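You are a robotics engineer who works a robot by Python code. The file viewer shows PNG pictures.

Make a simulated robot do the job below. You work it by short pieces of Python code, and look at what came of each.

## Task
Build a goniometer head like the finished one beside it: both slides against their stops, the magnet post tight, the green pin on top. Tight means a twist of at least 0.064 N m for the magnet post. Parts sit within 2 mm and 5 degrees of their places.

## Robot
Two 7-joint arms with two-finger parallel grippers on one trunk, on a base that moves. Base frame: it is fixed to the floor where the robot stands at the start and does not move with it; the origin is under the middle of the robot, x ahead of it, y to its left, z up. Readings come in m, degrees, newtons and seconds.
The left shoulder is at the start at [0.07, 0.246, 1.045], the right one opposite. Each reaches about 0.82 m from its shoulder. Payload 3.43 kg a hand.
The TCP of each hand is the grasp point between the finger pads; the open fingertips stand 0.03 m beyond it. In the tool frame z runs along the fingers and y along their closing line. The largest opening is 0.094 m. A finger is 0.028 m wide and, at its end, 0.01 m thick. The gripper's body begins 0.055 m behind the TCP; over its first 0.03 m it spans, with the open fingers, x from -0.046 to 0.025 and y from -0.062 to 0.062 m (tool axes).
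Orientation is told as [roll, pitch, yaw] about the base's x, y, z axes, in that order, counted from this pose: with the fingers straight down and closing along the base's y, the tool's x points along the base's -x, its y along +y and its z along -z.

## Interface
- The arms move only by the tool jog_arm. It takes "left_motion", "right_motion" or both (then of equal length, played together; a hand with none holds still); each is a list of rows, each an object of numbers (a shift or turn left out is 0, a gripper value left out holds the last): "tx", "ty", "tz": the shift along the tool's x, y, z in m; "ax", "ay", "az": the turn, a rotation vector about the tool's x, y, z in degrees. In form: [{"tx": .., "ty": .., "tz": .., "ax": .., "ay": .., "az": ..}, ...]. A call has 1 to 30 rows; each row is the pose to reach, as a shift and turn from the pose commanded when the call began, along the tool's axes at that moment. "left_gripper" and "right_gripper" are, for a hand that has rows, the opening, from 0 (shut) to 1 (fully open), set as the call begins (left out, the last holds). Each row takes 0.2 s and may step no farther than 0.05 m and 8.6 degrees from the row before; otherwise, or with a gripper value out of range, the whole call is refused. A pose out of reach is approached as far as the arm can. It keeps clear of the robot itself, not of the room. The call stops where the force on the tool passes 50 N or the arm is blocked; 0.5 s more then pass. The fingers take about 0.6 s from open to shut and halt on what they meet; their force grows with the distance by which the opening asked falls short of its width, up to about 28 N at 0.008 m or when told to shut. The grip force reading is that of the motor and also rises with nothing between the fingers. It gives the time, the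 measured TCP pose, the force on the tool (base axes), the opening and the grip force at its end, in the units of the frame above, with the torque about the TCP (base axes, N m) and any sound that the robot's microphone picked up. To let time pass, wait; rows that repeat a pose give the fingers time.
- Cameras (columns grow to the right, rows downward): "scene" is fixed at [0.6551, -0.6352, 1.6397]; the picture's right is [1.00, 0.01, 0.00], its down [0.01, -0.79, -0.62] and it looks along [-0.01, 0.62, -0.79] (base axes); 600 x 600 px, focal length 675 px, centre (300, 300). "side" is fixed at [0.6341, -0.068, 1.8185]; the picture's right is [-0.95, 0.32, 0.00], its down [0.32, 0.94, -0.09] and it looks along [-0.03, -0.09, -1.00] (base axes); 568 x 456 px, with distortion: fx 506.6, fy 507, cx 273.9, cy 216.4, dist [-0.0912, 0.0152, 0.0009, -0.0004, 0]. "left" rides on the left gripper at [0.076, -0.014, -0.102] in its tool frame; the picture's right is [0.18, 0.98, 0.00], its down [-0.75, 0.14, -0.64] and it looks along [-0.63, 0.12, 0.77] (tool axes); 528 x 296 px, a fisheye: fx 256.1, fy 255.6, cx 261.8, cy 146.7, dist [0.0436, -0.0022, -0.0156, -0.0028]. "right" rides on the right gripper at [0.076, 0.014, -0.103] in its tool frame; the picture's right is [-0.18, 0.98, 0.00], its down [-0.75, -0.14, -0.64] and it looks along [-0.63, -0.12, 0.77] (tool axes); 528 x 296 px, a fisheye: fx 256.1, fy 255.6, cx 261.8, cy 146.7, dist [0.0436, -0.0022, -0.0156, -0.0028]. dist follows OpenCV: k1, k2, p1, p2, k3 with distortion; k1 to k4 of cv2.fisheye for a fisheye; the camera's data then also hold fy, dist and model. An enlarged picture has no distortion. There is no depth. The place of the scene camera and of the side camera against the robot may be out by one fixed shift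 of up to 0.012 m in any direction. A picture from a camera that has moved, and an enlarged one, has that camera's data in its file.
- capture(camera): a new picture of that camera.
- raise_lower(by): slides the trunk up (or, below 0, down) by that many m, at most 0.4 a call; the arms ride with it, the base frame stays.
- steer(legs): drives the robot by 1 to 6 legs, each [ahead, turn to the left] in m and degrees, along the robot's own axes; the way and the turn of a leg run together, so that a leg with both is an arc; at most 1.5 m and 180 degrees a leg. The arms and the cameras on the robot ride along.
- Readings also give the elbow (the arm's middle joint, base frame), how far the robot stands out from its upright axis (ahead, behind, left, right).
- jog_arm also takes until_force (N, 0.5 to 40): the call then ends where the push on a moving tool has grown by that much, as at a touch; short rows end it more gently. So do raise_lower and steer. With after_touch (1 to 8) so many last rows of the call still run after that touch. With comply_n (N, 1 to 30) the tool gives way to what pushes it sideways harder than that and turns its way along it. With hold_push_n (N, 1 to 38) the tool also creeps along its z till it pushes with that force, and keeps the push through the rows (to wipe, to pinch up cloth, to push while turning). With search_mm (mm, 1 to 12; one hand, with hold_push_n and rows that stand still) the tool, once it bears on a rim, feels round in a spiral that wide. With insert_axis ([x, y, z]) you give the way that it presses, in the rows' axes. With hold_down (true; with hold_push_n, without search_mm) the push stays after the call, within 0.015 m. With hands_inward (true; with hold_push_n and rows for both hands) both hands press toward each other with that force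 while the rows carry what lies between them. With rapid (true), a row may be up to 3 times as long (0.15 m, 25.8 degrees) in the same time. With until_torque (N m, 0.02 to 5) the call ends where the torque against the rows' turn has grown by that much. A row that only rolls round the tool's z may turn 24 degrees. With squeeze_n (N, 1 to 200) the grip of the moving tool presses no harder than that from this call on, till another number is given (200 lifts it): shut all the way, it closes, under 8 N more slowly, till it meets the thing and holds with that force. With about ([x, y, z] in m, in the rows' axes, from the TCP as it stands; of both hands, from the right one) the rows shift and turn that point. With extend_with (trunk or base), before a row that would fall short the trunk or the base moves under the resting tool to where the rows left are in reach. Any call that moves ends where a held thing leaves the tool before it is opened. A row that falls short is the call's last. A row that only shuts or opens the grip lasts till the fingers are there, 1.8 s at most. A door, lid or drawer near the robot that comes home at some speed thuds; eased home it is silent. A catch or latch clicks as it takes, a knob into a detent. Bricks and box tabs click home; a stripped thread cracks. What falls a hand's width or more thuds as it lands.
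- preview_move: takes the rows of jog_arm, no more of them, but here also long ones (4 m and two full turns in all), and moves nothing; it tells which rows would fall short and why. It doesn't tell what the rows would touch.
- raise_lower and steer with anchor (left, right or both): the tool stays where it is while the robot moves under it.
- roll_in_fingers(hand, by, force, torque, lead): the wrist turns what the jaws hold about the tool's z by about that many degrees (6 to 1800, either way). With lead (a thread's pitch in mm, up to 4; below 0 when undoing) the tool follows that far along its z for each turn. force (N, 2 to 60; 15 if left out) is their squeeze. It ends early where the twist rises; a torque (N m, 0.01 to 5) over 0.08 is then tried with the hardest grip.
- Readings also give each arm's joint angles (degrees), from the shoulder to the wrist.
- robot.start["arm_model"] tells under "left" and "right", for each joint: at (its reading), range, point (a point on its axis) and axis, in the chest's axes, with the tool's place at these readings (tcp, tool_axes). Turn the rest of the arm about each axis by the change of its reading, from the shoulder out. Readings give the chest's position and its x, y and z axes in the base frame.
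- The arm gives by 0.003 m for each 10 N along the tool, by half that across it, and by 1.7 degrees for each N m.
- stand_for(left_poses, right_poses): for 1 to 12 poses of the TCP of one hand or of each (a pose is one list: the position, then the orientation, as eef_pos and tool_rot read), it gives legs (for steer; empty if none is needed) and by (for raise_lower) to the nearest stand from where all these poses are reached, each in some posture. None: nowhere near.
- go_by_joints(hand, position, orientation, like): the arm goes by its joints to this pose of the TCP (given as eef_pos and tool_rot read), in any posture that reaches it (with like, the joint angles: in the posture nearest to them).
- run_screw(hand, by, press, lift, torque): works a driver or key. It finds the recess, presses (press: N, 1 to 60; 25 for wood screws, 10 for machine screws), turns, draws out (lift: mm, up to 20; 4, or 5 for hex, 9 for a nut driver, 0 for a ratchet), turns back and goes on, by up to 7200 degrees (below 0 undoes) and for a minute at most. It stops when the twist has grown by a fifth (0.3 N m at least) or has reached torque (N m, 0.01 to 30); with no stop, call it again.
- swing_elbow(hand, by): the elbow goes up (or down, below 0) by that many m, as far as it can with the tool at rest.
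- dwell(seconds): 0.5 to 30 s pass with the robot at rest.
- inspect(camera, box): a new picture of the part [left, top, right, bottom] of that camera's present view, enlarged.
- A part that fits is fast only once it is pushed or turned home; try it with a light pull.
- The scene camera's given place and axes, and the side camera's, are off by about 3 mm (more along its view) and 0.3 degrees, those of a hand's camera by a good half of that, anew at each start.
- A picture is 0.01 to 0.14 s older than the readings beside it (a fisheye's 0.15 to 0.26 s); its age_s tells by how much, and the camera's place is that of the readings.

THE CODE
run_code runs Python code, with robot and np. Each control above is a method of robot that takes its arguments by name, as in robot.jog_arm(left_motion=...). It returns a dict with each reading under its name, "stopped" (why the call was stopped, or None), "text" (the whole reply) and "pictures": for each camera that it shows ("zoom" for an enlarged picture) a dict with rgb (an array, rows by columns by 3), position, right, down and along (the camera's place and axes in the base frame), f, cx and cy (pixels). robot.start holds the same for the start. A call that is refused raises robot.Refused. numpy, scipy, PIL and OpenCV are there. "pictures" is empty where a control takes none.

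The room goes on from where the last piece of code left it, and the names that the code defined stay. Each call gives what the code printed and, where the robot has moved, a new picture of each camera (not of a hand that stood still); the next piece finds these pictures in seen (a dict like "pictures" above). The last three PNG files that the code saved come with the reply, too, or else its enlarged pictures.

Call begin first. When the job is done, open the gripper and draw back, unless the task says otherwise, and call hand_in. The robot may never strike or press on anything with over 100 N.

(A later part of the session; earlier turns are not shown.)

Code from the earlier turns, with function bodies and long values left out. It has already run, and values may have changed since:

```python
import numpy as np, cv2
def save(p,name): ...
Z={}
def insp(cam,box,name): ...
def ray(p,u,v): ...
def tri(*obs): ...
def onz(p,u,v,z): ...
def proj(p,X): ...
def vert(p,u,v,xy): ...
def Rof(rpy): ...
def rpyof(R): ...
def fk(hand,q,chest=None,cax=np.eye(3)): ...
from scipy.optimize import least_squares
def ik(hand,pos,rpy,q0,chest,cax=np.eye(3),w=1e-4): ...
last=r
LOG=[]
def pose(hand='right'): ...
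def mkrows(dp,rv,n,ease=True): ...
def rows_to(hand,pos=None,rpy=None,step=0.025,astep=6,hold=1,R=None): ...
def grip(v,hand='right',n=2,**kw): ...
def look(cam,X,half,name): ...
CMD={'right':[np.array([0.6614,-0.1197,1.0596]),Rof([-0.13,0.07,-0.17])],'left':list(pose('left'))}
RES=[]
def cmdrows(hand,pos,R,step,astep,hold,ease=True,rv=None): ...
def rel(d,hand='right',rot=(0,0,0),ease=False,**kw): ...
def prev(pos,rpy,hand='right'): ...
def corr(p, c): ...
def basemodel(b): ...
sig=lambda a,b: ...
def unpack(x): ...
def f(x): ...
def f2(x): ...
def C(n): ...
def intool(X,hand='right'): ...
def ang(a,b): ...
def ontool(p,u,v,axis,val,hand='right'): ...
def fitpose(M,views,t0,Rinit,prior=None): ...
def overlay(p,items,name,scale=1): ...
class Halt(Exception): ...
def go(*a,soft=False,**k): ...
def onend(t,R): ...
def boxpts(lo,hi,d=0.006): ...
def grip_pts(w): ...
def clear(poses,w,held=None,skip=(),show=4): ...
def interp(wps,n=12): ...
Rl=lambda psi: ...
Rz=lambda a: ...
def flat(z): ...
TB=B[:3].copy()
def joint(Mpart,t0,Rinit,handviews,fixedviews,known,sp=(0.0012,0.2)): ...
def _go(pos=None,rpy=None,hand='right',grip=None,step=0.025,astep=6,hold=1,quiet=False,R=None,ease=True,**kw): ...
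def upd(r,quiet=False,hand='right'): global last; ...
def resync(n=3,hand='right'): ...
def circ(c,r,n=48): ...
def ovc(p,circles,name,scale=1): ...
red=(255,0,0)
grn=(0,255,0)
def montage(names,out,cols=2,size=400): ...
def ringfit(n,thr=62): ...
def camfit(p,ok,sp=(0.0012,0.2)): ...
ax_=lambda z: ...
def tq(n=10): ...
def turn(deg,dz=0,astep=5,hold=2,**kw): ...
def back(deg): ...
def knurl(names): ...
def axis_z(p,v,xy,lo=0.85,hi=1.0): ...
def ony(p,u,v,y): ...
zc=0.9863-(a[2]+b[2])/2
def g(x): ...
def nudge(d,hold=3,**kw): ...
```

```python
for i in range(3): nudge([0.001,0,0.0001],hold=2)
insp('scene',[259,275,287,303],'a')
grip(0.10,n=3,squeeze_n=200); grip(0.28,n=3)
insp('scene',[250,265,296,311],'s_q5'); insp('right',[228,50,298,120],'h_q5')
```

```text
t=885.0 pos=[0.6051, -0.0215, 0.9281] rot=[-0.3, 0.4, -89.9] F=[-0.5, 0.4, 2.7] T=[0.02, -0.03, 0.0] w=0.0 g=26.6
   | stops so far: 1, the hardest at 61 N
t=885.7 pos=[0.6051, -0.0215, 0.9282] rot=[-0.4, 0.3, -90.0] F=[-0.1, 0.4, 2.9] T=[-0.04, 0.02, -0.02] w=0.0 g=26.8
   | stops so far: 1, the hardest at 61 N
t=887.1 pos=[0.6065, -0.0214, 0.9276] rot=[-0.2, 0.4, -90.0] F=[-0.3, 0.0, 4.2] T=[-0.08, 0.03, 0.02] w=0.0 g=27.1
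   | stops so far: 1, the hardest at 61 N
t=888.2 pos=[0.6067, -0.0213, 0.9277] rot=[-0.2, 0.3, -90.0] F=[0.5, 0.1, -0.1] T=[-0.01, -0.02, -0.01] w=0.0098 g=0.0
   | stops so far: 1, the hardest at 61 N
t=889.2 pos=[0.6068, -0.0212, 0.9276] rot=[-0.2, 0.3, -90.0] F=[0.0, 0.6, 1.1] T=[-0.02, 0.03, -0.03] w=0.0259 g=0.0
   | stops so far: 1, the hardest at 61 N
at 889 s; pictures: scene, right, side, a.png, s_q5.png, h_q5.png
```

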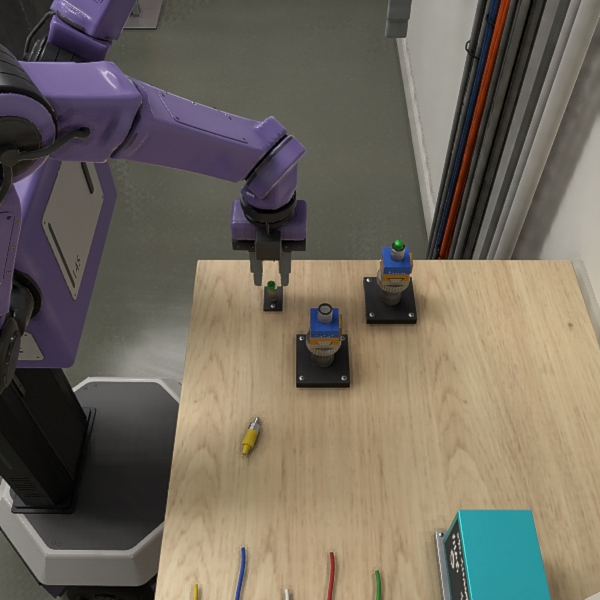

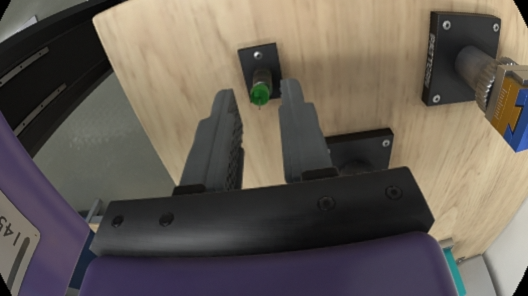

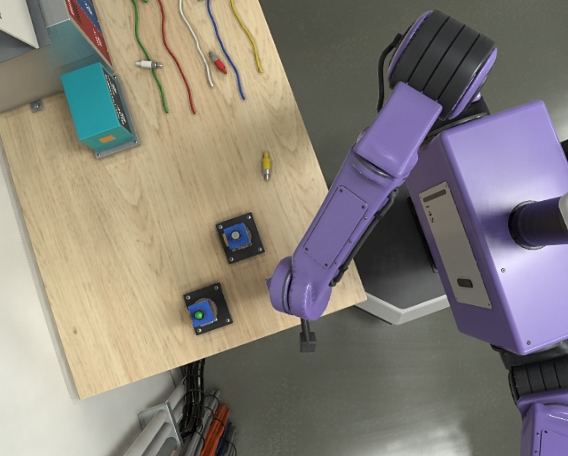

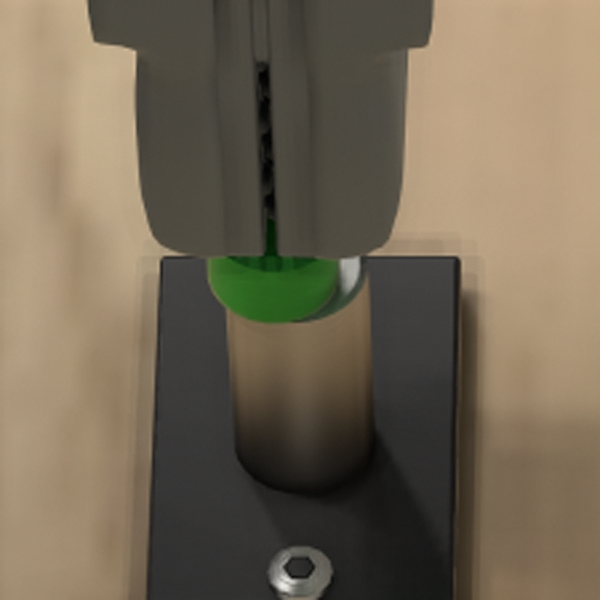

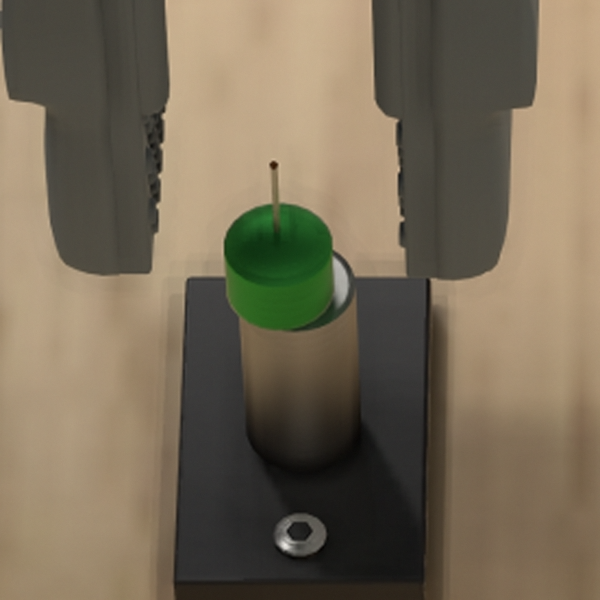

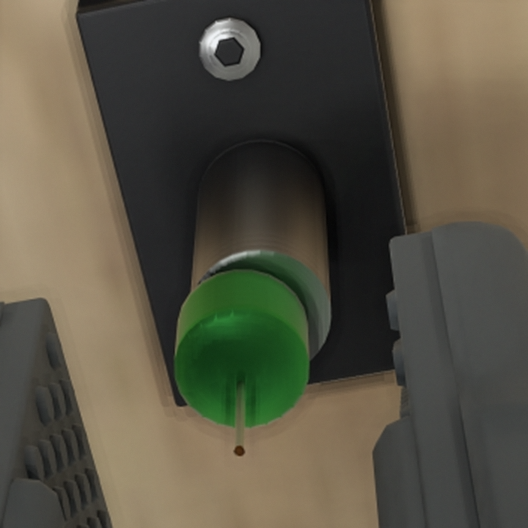

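```python
import re
_upd0=upd
def upd(r,quiet=False,hand='right'):
    global last
    last=r; LOG.append({k:v for k,v in r.items() if k!='pictures'})
    h=hand
    if not quiet:
        print(f"t={r['clock']} pos={r[h+'_eef_pos']} rot={r[h+'_tool_rot']} F={r[h+'_wrist_force']} Fm={r.get(h+'_mean force')} T={r[h+'_torque']} w={r[h+'_width']} g={r[h+'_grasp_force']}")
    known=('clock','left_','right_','trunk travel','robot x','stands out','chest ','right joints allow','left joints allow','stops so far: 1, the hardest at 61')
    ex=[l for l in r['text'].split('\n') if not l.startswith(known)]
    if ex: print('   |',' | '.join(ex))
    return r
def tcpfit(sn,hn,pin_s,pin_h,tipL,tipR,w):
    S=C(sn);H=C(hn); pp,RR=pose(); pin=onz(S,*pin_s,0.9027)
    def g(t):
        q=dict(H); q['position']=H['position']+(t-pp)
        pts=np.array([t+RR@[-0.013,s*(w/2+0.0011),zc] for s in (-1,1)])
        return np.r_[proj(q,pin)[0]-pin_h,(proj(S,pts)-[tipL,tipR]).ravel()]
    s=least_squares(g,pp,x_scale=0.001); print('  pin',pin,'TCP',s.x,s.fun.round(1),'pin in tool',(pin-s.x)@RR); return pin,s.x
pin,tcp=tcpfit('s_q5','h_q5',(274,164),(239,451),(151,272),(406,277),0.0259)
CMD['right']=[tcp.copy(),Rof([-0.2,0.3,-90])]; RES.clear()
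go([pin[0],pin[1],0.9165],[0,0,-90],step=0.002,hold=4,until_force=2.5,grip=0.2)
insp('scene',[250,265,296,311],'s_q6'); insp('right',[228,58,298,128],'h_q6')
```

```text
pin [ 0.6073 -0.0223  0.9027] TCP [ 0.6079 -0.0201  0.9271] [-1.9  0.4 -3.3  1.1  0.8 -1.3] pin in tool [-0.0023 -0.0006  0.0243]
t=891.4 pos=[0.6059, -0.0222, 0.9169] rot=[0.2, 0.3, -90.1] F=[0.1, 0.2, -0.1] Fm=[0.24, 0.06, -0.06] T=[0.0, -0.02, 0.01] w=0.0193 g=0.1
   meas-cmd mm [-1.4  0.1  0.4] deg [ 0.3 -0.2 -0.1]
at 891 s; pictures: scene, right, side, s_q6.png, h_q6.png
```

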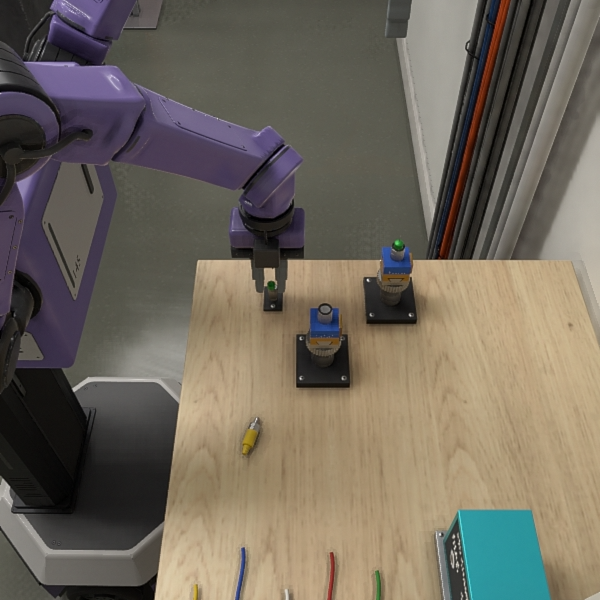

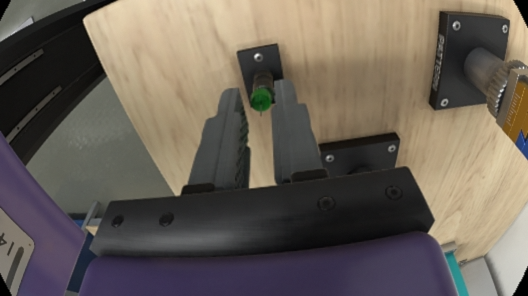

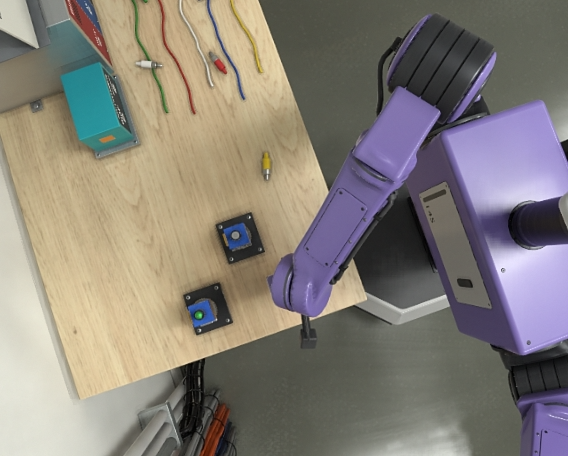

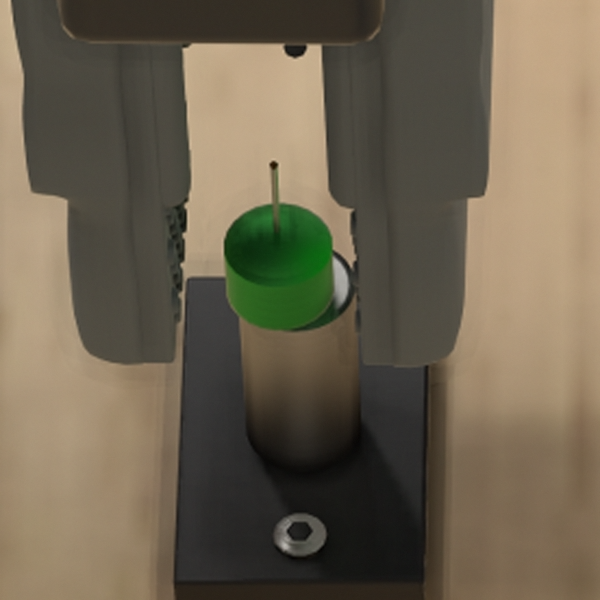

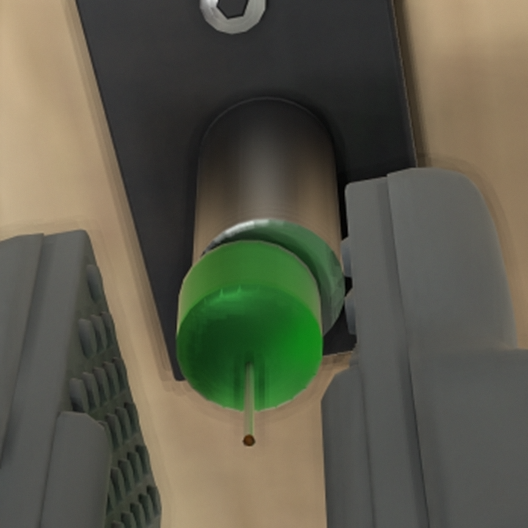

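```python
pin,tcp=tcpfit('s_q6','h_q6',(274,164),(249,440),(174,362),(363,365),0.0193)
print('tips z',tcp[2]-zc)
S=C('s_q3')
for y in (-0.0212,-0.0222): print('first try tips',y,ony(S,204,368,y-0.013),ony(S,361,372,y-0.013))
d=np.r_[pin[:2]-tcp[:2],0]; print(d)
rel(d+[0,0,(0.8829+zc)-tcp[2]],step=0.001,hold=4,until_force=2.5,rot=(-0.2,0.2,0))
insp('scene',[250,265,296,311],'s_q7'); insp('right',[228,58,298,128],'h_q7')
```

```text
pin [ 0.6073 -0.0223  0.9027] TCP [ 0.607  -0.0237  0.916 ] [ 6.1 -1.   0.6  1.2  8.4 -0.4] pin in tool [0.0013 0.0002 0.0133]
tips z 0.8857478245747239
first try tips -0.0212 [ 0.5993 -0.0342  0.8819] [ 0.6165 -0.0342  0.8814]
first try tips -0.0222 [ 0.5994 -0.0352  0.8832] [ 0.6166 -0.0352  0.8827]
[0.0002 0.0014 0.    ]
t=893.2 pos=[0.6053, -0.023, 0.9132] rot=[0.2, -0.2, -90.0] F=[0.3, -0.1, 0.0] Fm=[0.05, -0.01, -0.2] T=[-0.02, -0.04, -0.01] w=0.0193 g=0.1
   meas-cmd mm [-2.2 -2.  -0.5] deg [ 0.  -0.4  0. ]
at 893 s; pictures: scene, side, s_q7.png, h_q7.png
```

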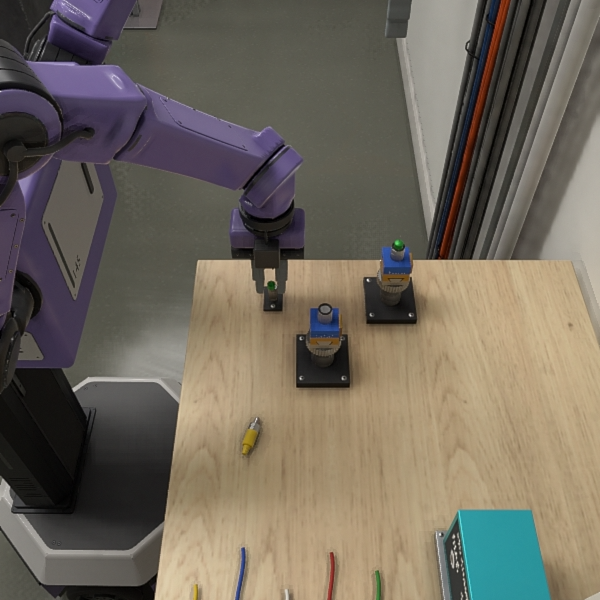

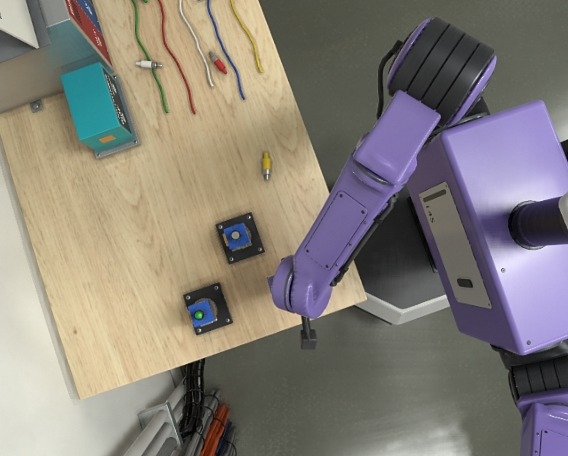

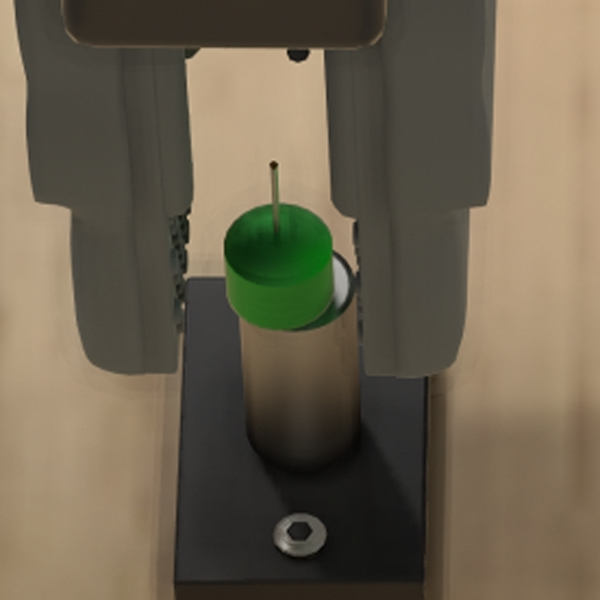

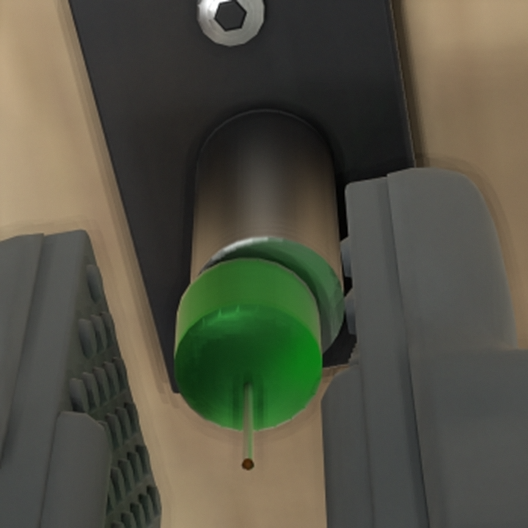

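```python
pin,tcp=tcpfit('s_q7','h_q7',(274,164),(247,464),(177,373),(366,376),0.0193)
print('tips z',tcp[2]-zc)
print('pin tip in tool by hand cam',ontool(C('h_q7'),247,464,2,tcp[2]-0.9027))
S=C('s_q7'); a=ony(S,177,373,tcp[1]-0.013);b=ony(S,366,376,tcp[1]-0.013); print(a,b,(a+b)/2)
print('holder top z',axis_z(S,331,np.array([0.609,-0.0216-0.0065])))
```

```text
pin [ 0.6073 -0.0223  0.9027] TCP [ 0.6069 -0.0234  0.9139] [ 1.8 -0.2 -2.5  1.1  5.  -0.8] pin in tool [0.0011 0.0003 0.0112]
tips z 0.8837156397749274
pin tip in tool by hand cam [0.0011 0.0002 0.0112]
[ 0.5965 -0.0364  0.8838] [ 0.6172 -0.0364  0.8835] [ 0.6068 -0.0364  0.8837]
holder top z 0.8809
at 893 s; pictures: none, as the robot has not moved
```

```python
rel([0.0008,0.0005,-0.0006],hold=4,until_force=2.5)
names=[]
for i,wv in enumerate([0.0150,0.0130,0.0118,0.0108]):
    r=grip(wv/0.094,n=4)
    insp('scene',[256,272,290,306],f'c{i}'); names.append(f'c{i}')
    if r['stopped'] or np.linalg.norm(r['right_wrist_force'])>4: break
montage(names,'m',size=500)
```

```text
t=894.4 pos=[0.607, -0.0213, 0.9122] rot=[-0.3, -0.2, -90.1] F=[0.2, 0.3, -0.8] Fm=[-0.16, 0.2, 0.31] T=[-0.03, 0.01, -0.02] w=0.0193 g=0.1
   meas-cmd mm [-1.3 -0.8 -0.9] deg [ 0.   0.1 -0.1]
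t=895.4 pos=[0.6071, -0.0212, 0.9121] rot=[-0.3, -0.2, -90.1] F=[0.0, 0.8, 0.6] Fm=[-0.1, -0.11, -0.27] T=[-0.01, 0.04, 0.01] w=0.015 g=0.1
t=896.4 pos=[0.6074, -0.0216, 0.9125] rot=[-0.4, -0.2, -89.9] F=[-0.9, 0.2, -0.3] Fm=[0.1, -0.08, -0.07] T=[-0.03, 0.02, -0.02] w=0.0132 g=0.1
t=897.4 pos=[0.6071, -0.0214, 0.9146] rot=[-0.2, -0.3, -90.1] F=[3.0, -1.7, 3.1] Fm=[-1.03, 0.12, 1.8] T=[-0.54, -1.06, -0.03] w=0.0133 g=3.8
at 897 s; pictures: scene, right, side, c1.png, c2.png, m.png
```

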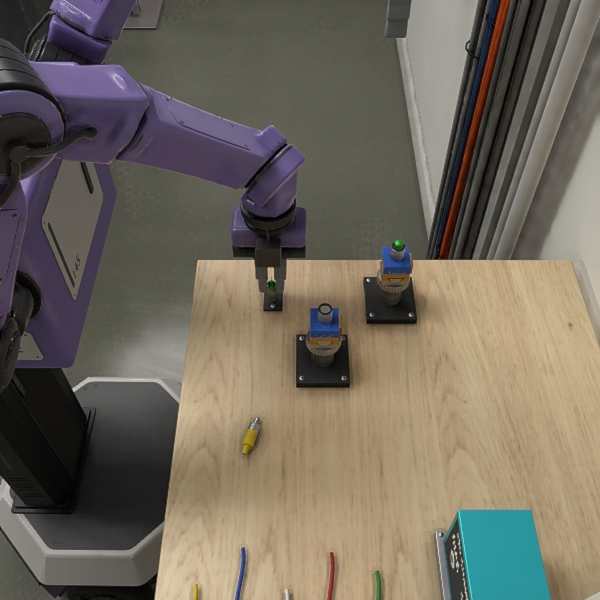

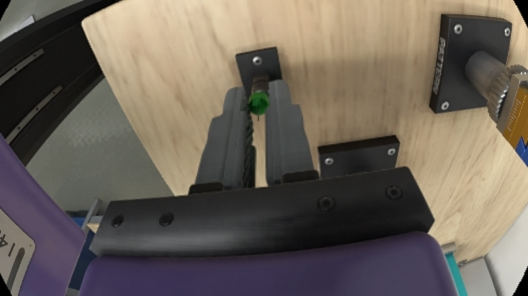

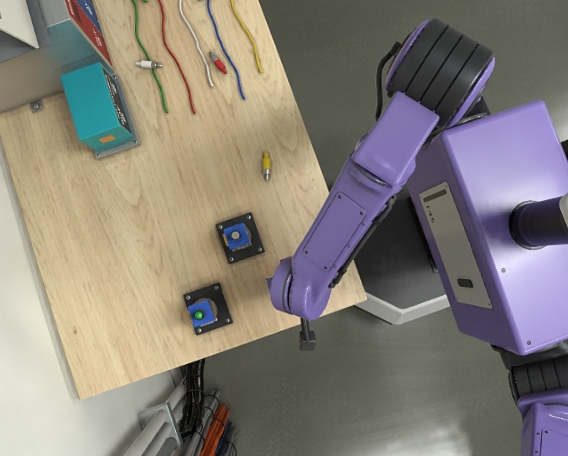

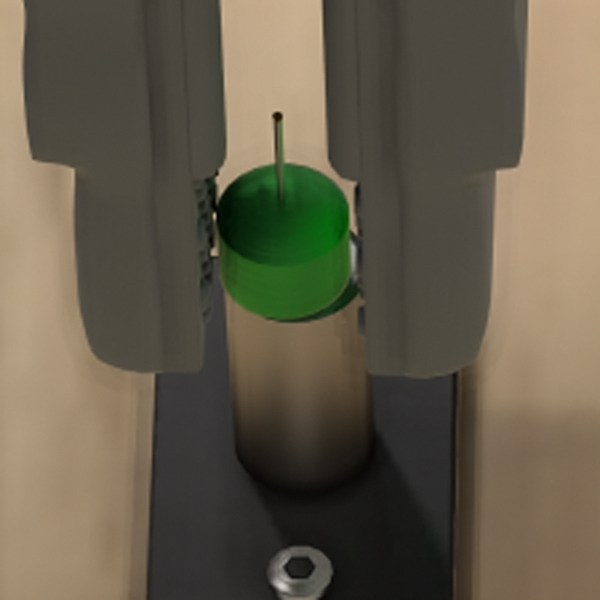

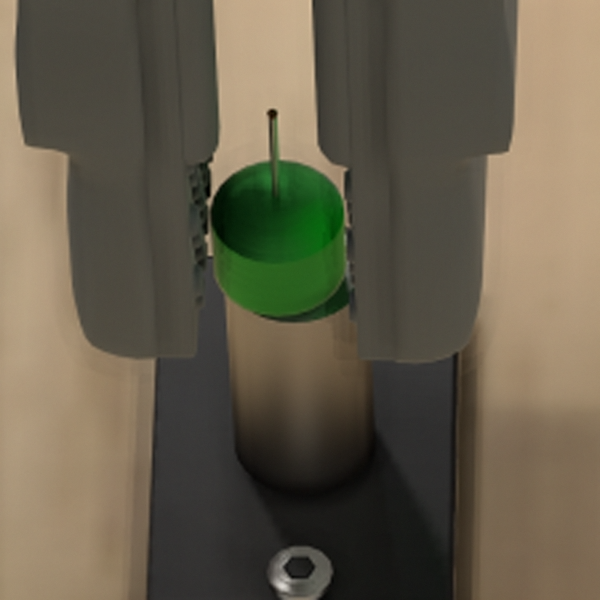

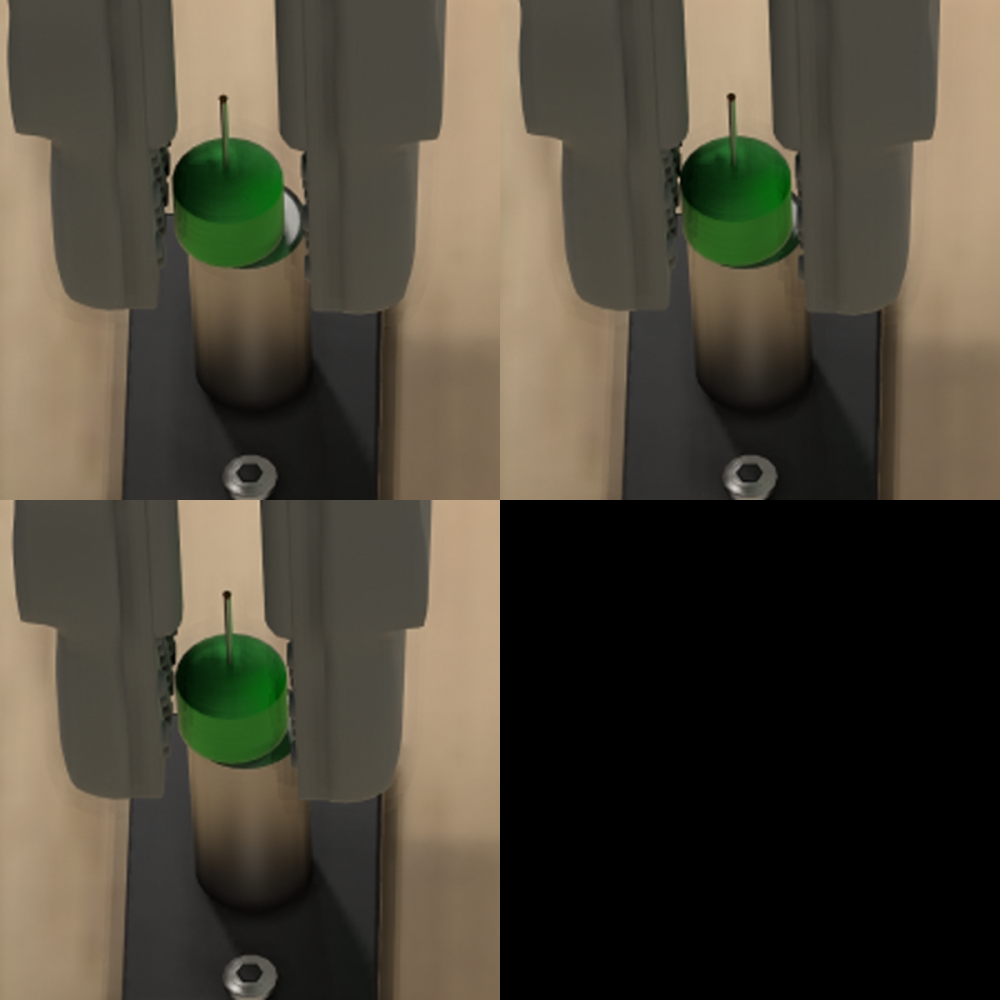

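```python
names=[]
for i in range(3):
    r=upd(robot.dwell(seconds=0.5))
    insp('scene',[256,272,290,306],f'c{i}'); names.append(f'c{i}')
    if np.linalg.norm(r['right_wrist_force'])>10: break
insp('right',[238,78,282,122],'c3'); montage(names+['c3'],'m',size=500)
```

```text
t=899.8 pos=[0.6071, -0.0221, 0.9127] rot=[-0.1, 0.0, -90.0] F=[0.3, 0.2, -0.5] Fm=[0.04, 0.02, 0.55] T=[-0.02, -0.01, -0.02] w=0.0117 g=0.2
t=900.3 pos=[0.6073, -0.0224, 0.9123] rot=[-0.2, 0.0, -90.0] F=[0.4, 0.8, -0.2] Fm=[-0.13, 0.2, -0.38] T=[-0.03, -0.02, 0.04] w=0.0117 g=1.2
t=900.8 pos=[0.6073, -0.0224, 0.9123] rot=[-0.2, 0.0, -90.0] F=[-0.3, -0.7, 0.3] Fm=[0.05, -0.26, 0.18] T=[0.03, 0.0, 0.03] w=0.0117 g=0.5
at 901 s; pictures: scene, side, c2.png, c3.png, m.png
```

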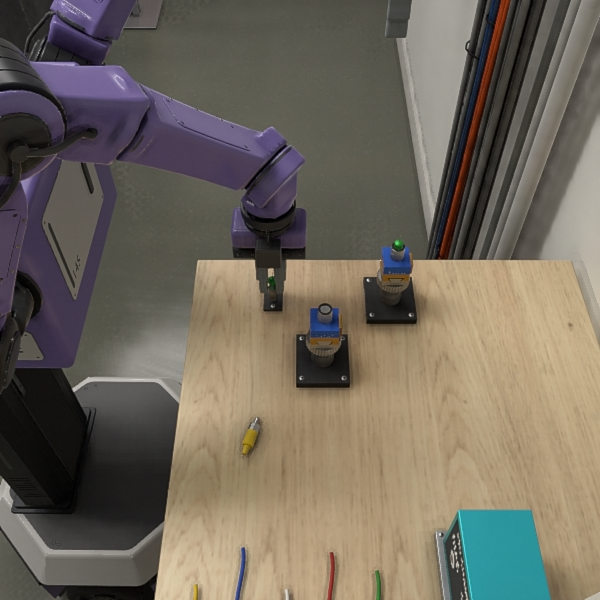

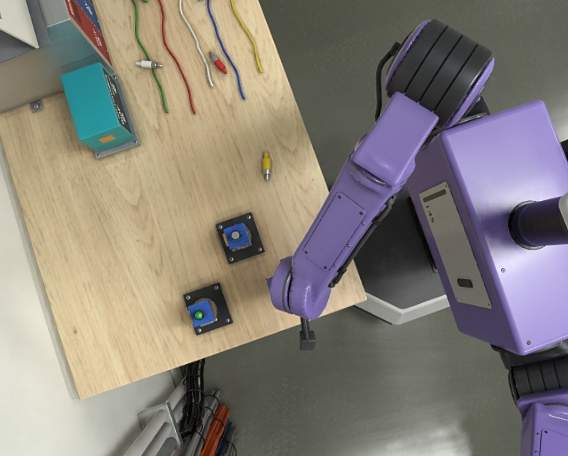

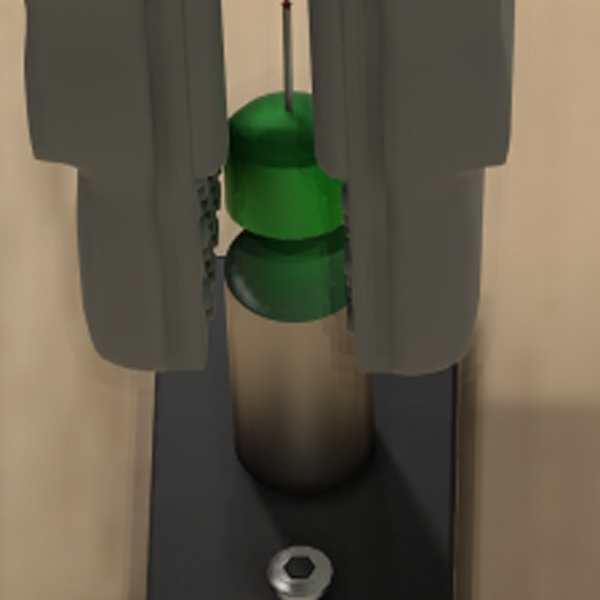

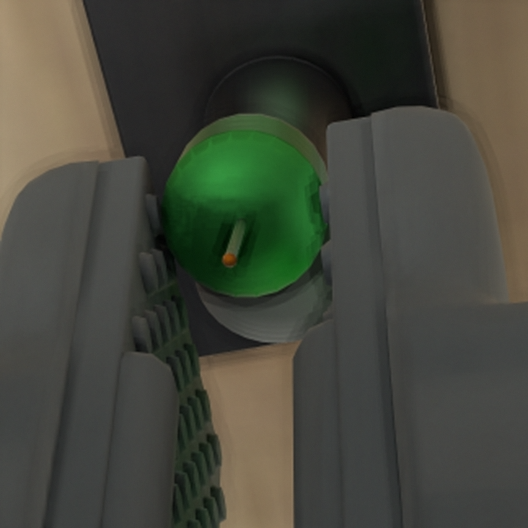

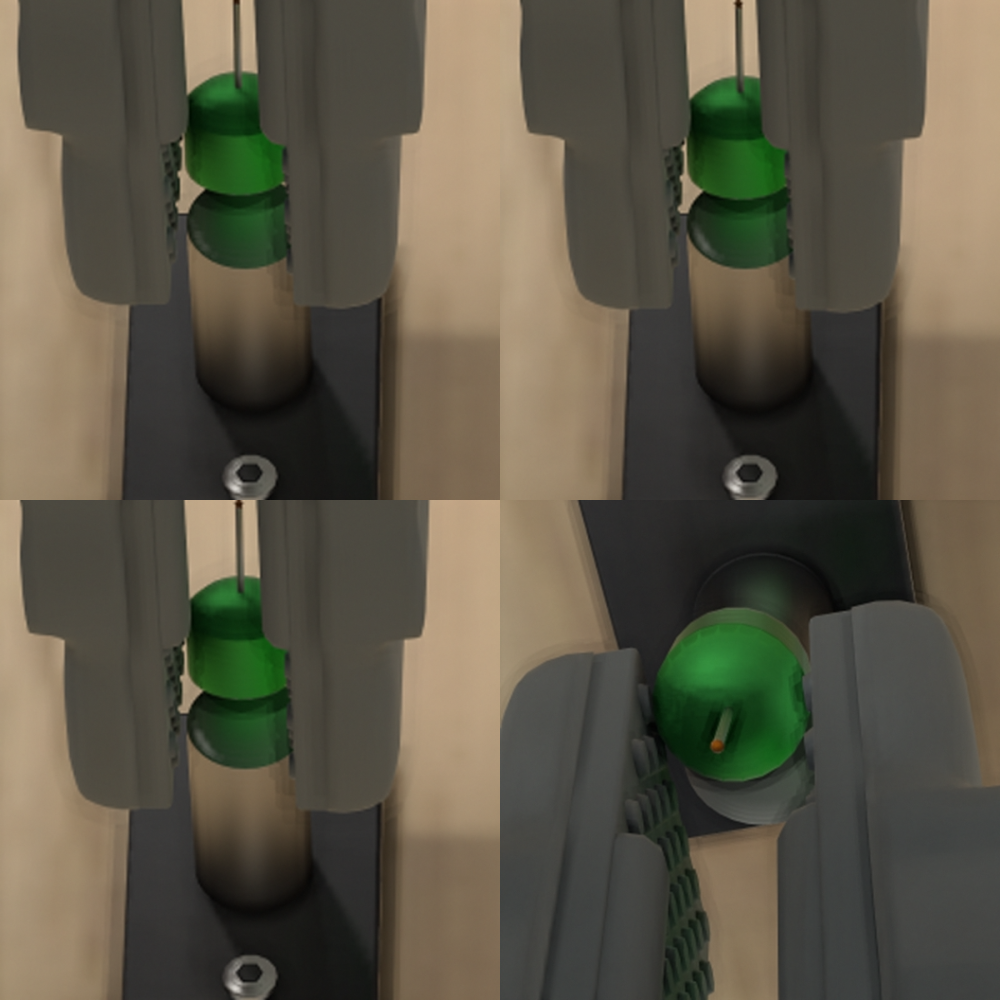

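```python
S=C('c2');H=C('c3')
tipP,e1=tri((S,287,4),(H,229,260)); baseP,e2=tri((S,289,110),(H,240,222))
print(tipP,e1,baseP,e2); ax=(tipP-baseP)/np.linalg.norm(tipP-baseP); print('axis',ax,np.degrees(np.arccos(ax[2])),np.linalg.norm(tipP-baseP))
bot=tipP-0.021*ax; print('bottom centre',bot,'in tool',intool(bot),intool(tipP))
insp('left',[10,15,70,75],'a')
```

```text
[ 0.6074 -0.0088  0.9024] [0.0011, 0.0011] [ 0.6073 -0.012   0.8915] [0.0011, 0.0011]
axis [0.0061 0.2838 0.9589] 16.493530166698715 0.01136784242353147
bottom centre [ 0.6072 -0.0147  0.8823] in tool [0.0077 0.     0.03  ] [0.0136 0.0001 0.0099]
at 901 s; pictures: a.png
```

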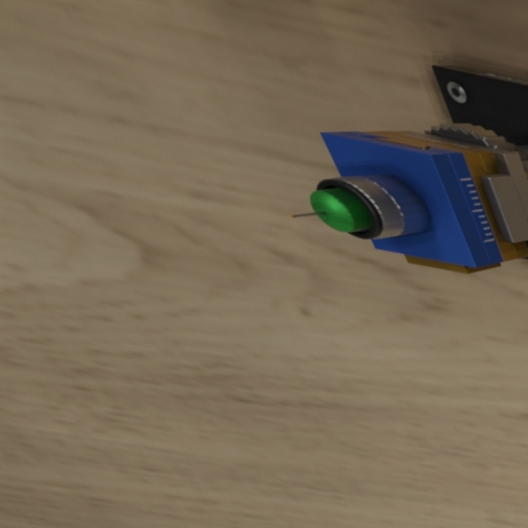

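```python
def pinpix(n):
    im=Z[n]['rgb'].astype(int); m=((im[...,1]>im[...,0]*1.5+8)&(im[...,1]>im[...,2]*1.5+8)).astype(np.uint8)
    m=cv2.morphologyEx(m,cv2.MORPH_OPEN,np.ones((9,9),np.uint8)); k,lab,st,cen=cv2.connectedComponentsWithStats(m)
    if k<2: return None
    i=1+np.argmax(st[1:,4]); return st[i].tolist(),cen[i].round(1).tolist()
PB=[238,78,282,122]
print(pinpix('c3'))
rel([0.0002,-0.0011,0.0005],step=0.0003,hold=3)
insp('right',PB,'d0'); insp('scene',[256,268,290,302],'d1'); print(pinpix('d0'))
montage(['d0','d1'],'m',size=528)
```

```text
([163, 129, 163, 166, 20746], [244.3, 211.2])
t=902.4 pos=[0.6074, -0.0224, 0.9136] rot=[-0.2, 0.0, -90.0] F=[-0.1, 0.0, -0.2] Fm=[-0.01, 0.22, 0.03] T=[0.03, 0.02, -0.02] w=0.0117 g=0.7
   meas-cmd mm [-1.1 -0.8  0. ] deg [ 0.2 -0.  -0. ]
([163, 129, 163, 166, 20786], [244.4, 211.2])
at 902 s; pictures: scene, side, d0.png, d1.png, m.png
```

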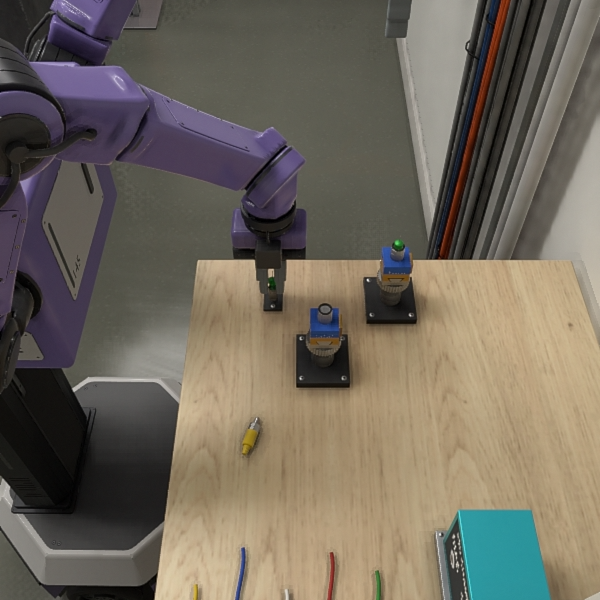

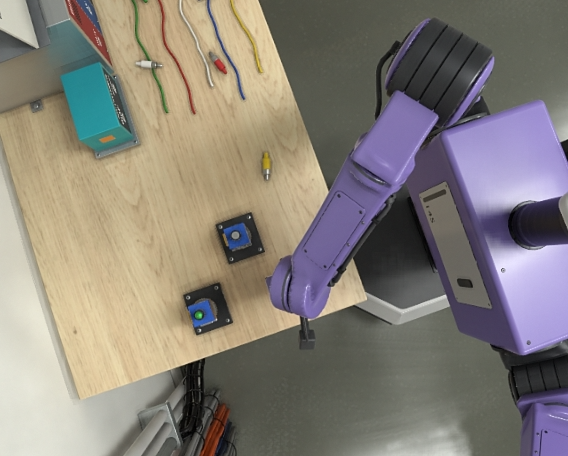

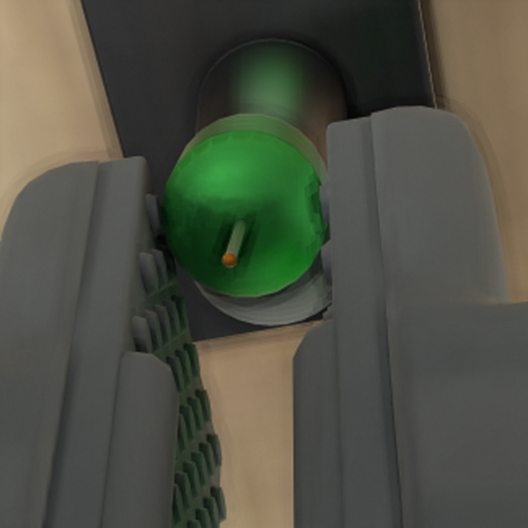

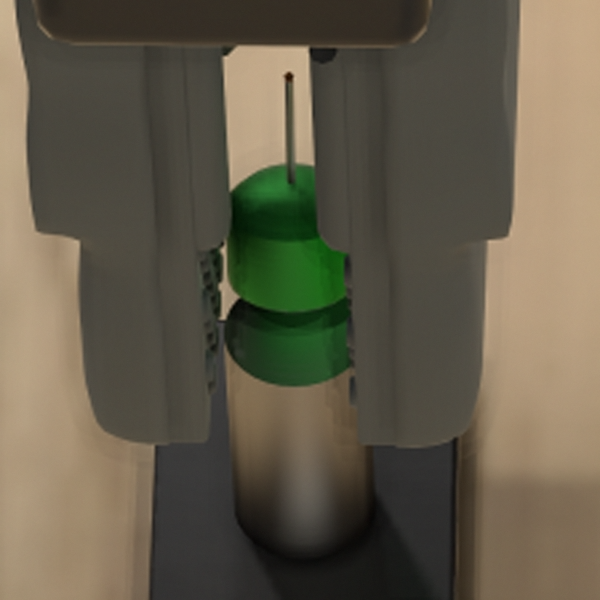

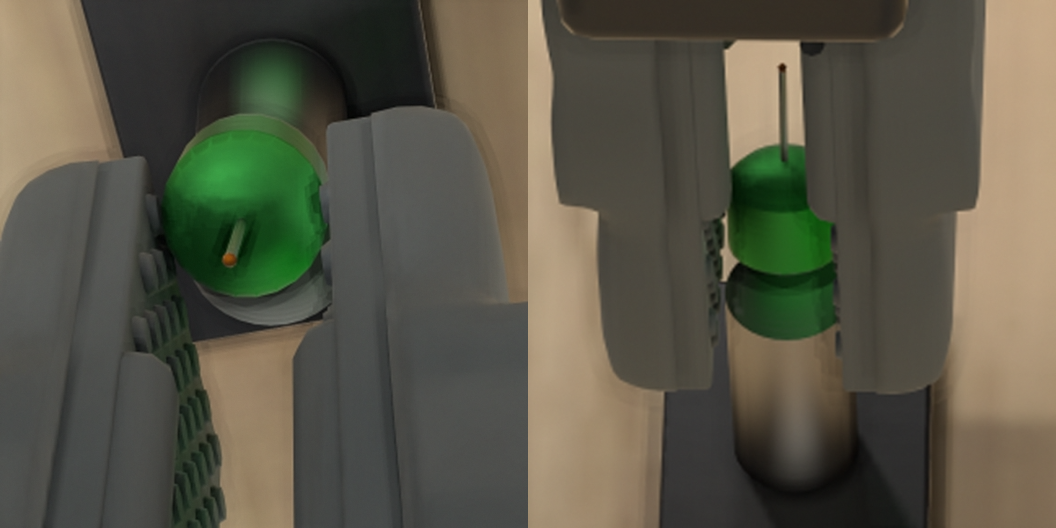

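```python
rel([0.0005,-0.002,0.001],step=0.0004,hold=2); insp('right',PB,'d0'); print(pinpix('d0'))
rel([0.001,-0.0038,0.0013],step=0.0005,hold=2); insp('right',PB,'d0'); print(pinpix('d0'))
upd(robot.dwell(seconds=10)); insp('right',PB,'d0'); print(pinpix('d0'))
rel([0,0,0.003],step=0.003,hold=1);rel([0,0,-0.003],step=0.003,hold=2)
insp('right',PB,'d0'); insp('scene',[256,268,290,302],'d1'); print(pinpix('d0'))
montage(['d0','d1'],'m',size=528)
```

```text
t=904.1 pos=[0.609, -0.0249, 0.9133] rot=[-0.2, 0.0, -90.0] F=[-0.2, -0.4, -0.6] Fm=[-0.08, -0.1, -0.24] T=[-0.01, -0.01, -0.01] w=0.0117 g=0.3
   meas-cmd mm [ 0.  -1.3 -1.3] deg [ 0.2 -0.  -0. ]
([163, 128, 163, 167, 20819], [244.3, 211.1])
t=906.4 pos=[0.6093, -0.0288, 0.9159] rot=[-0.2, 0.0, -90.0] F=[-0.1, 0.5, 0.0] Fm=[0.44, 0.1, -0.03] T=[-0.03, 0.04, 0.02] w=0.0117 g=0.4
   meas-cmd mm [-0.7 -1.4  0. ] deg [ 0.2 -0.  -0. ]
([163, 127, 163, 168, 20816], [244.2, 210.8])
t=916.4 pos=[0.6093, -0.0287, 0.9158] rot=[-0.2, 0.0, -90.0] F=[-0.3, 0.2, 0.9] Fm=[-0.04, 0.0, -0.05] T=[0.06, 0.01, 0.02] w=0.0117 g=0.6
([163, 127, 163, 168, 20820], [244.2, 210.8])
t=917.1 pos=[0.6088, -0.0275, 0.9187] rot=[-0.2, 0.0, -90.0] F=[-0.6, 0.1, -0.5] Fm=None T=[-0.01, 0.0, -0.02] w=0.0117 g=0.6
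   meas-cmd mm [-1.2 -0.1 -0.2] deg [ 0.2 -0.  -0. ]
t=917.8 pos=[0.6097, -0.0287, 0.9155] rot=[-0.2, 0.0, -90.0] F=[-0.1, 0.2, 0.1] Fm=[-0.28, -0.22, 0.3] T=[-0.03, 0.03, 0.02] w=0.0117 g=0.7
   meas-cmd mm [-0.3 -1.3 -0.4] deg [ 0.2 -0.  -0. ]
([163, 127, 163, 168, 20818], [244.3, 210.7])
at 918 s; pictures: scene, right, side, d0.png, d1.png, m.png
```

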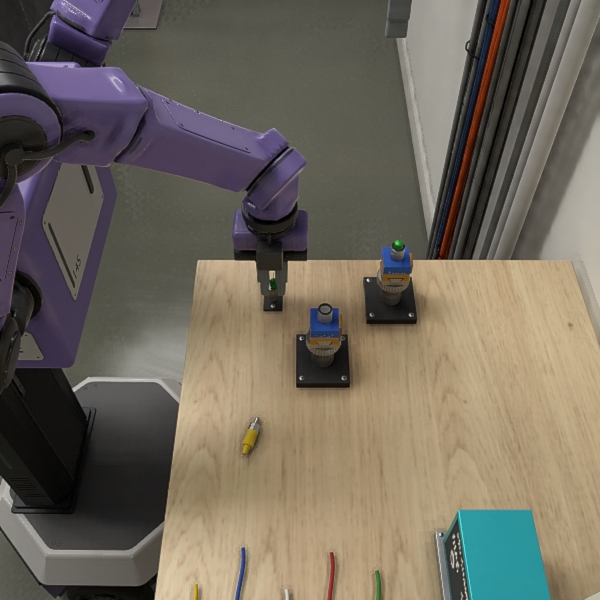

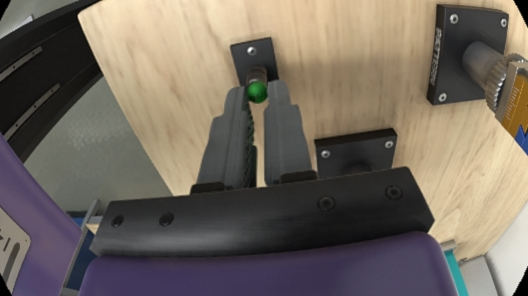

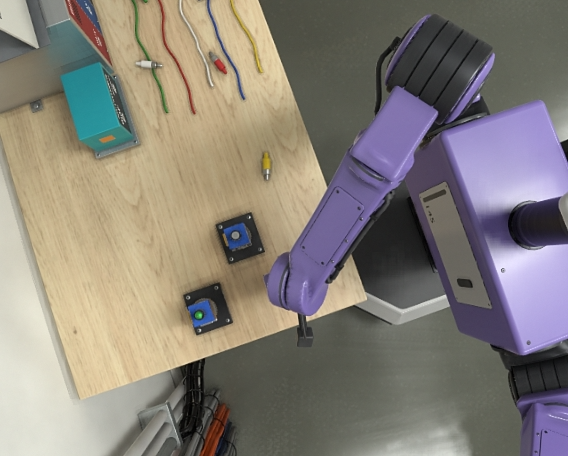

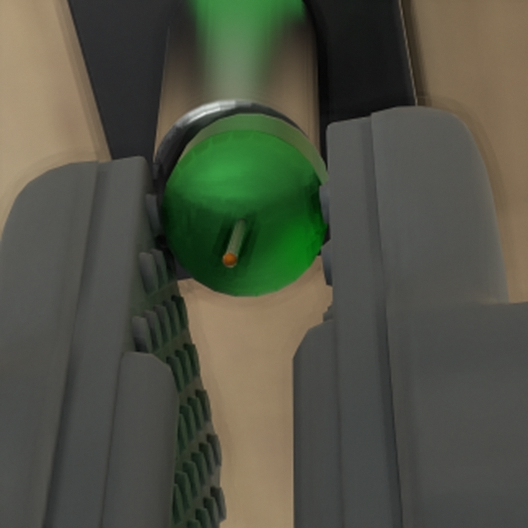

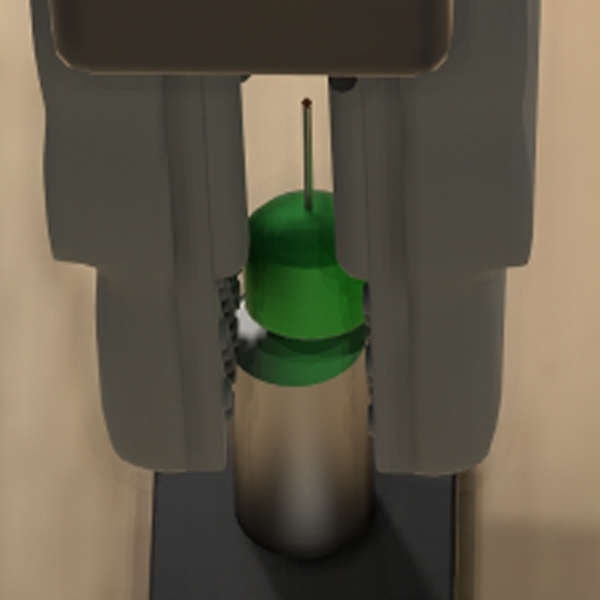

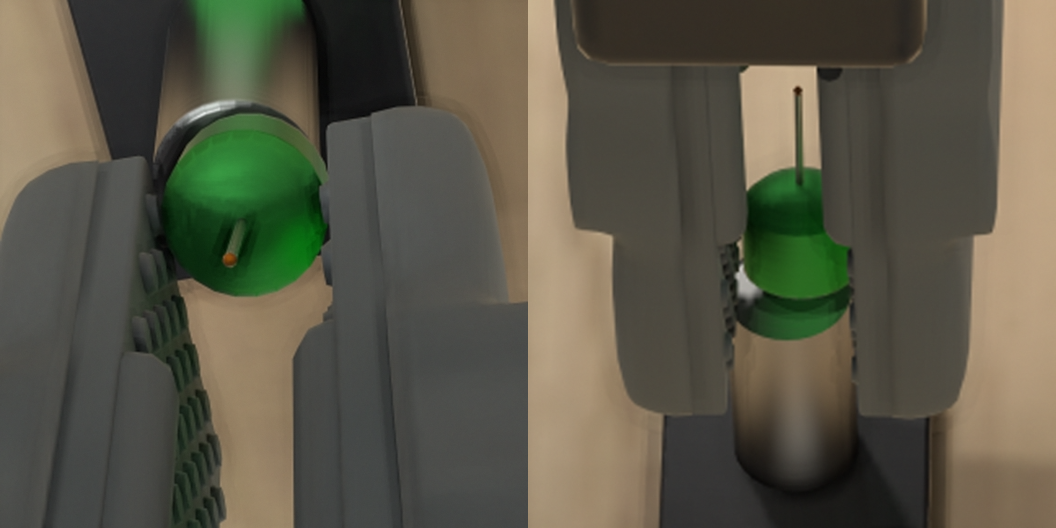

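```python
def circ3(c,a,r,n=120):
    a=a/np.linalg.norm(a); u=np.cross(a,[1,0,0]);u/=np.linalg.norm(u);v=np.cross(a,u); th=np.linspace(0,2*np.pi,n+1)
    return c+r*(np.outer(np.cos(th),u)+np.outer(np.sin(th),v))
# size from the upright pin (scene s_q5)
S=C('s_q5')
def g(x):
    b=np.array([x[0],-0.0223,x[1]]); a=np.array([0,0,1.]); r,h,L=x[2:5]
    bo=proj(S,circ3(b,a,r)); to_=proj(S,circ3(b+a*h,a,r))
    return np.r_[proj(S,b+a*L)[0]-[274,164],to_[:,0].min()-224,to_[:,0].max()-333,to_[:,1].min()-203,bo[:,1].max()-329,to_[:,1].max()-286]
s=least_squares(g,[0.6073,0.8815,0.006,0.0075,0.021],x_scale=0.001); print(s.x,s.fun.round(1)); PR,PH,PL=s.x[2:5]
def pinfit(S,H,so,b0):
    def g(x):
        b=x[:3]; a=np.array([x[3],x[4],1.]); a/=np.linalg.norm(a); q=dict(H); q['position']=H['position']+np.array([x[5],0,0])
        bo=proj(S,circ3(b,a,PR)); hb=proj(q,circ3(b,a,PR)); ht=proj(q,circ3(b+a*PH,a,PR))
        return np.r_[proj(S,b+a*PL)[0]-so['tip'],bo[:,1].max()-so['bot'],proj(S,b+a*0.0098)[0,0]-so['base_u'],
          proj(q,b+a*PL)[0]-[229,260],hb[:,1].min()-113,ht[:,1].min()-129,ht[:,1].max()-296,ht[:,0].min()-163,x[5]/0.002]
    s=least_squares(g,np.r_[b0,0,0.29,0],x_scale=0.001); a=np.array([s.x[3],s.x[4],1.]); a/=np.linalg.norm(a)
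    print('  bottom',s.x[:3],'axis',a,np.degrees(np.arccos(a[2])).round(1),'dx',s.x[5].round(4),s.fun.round(1)); return s.x[:3],a,s.x[5]
pb,pa,dx=pinfit(C('d1'),C('d0'),{'tip':(307,103),'bot':340,'base_u':309},[0.609,-0.021,0.885])
print('in tool',intool(pb-[dx,0,0]))
S=C('d1'); pp=pose()[0]; print('finger tips',ony(S,225,469,pp[1]-0.013),ony(S,377,472,pp[1]-0.013))
p=insp('scene',[305,292,345,332],'s_r0')
ovc(C(p),[([TB[0],TB[1],0.9728],0.0088,red),([TB[0],TB[1],0.9728],0.0065,red),([TB[0],TB[1],0.9709],0.0063,grn)],'a')
```

```text
[0.6073 0.8815 0.006  0.0074 0.0212] [ 0.2 -0.   0.2 -0.4 -0.4 -0.   0.4]
  bottom [ 0.6106 -0.0208  0.884 ] axis [-0.0066  0.2842  0.9588] 16.5 dx 0.0009 [-0.7  1.2 -1.3  0.7  0.3 -0.7 -0.2  1.4 -0.5 -0.3  0.4]
in tool [0.0079 0.0001 0.0315]
finger tips [ 0.6036 -0.0417  0.886 ] [ 0.6171 -0.0417  0.8858]
at 918 s; pictures: s_r0.png, a.png
```

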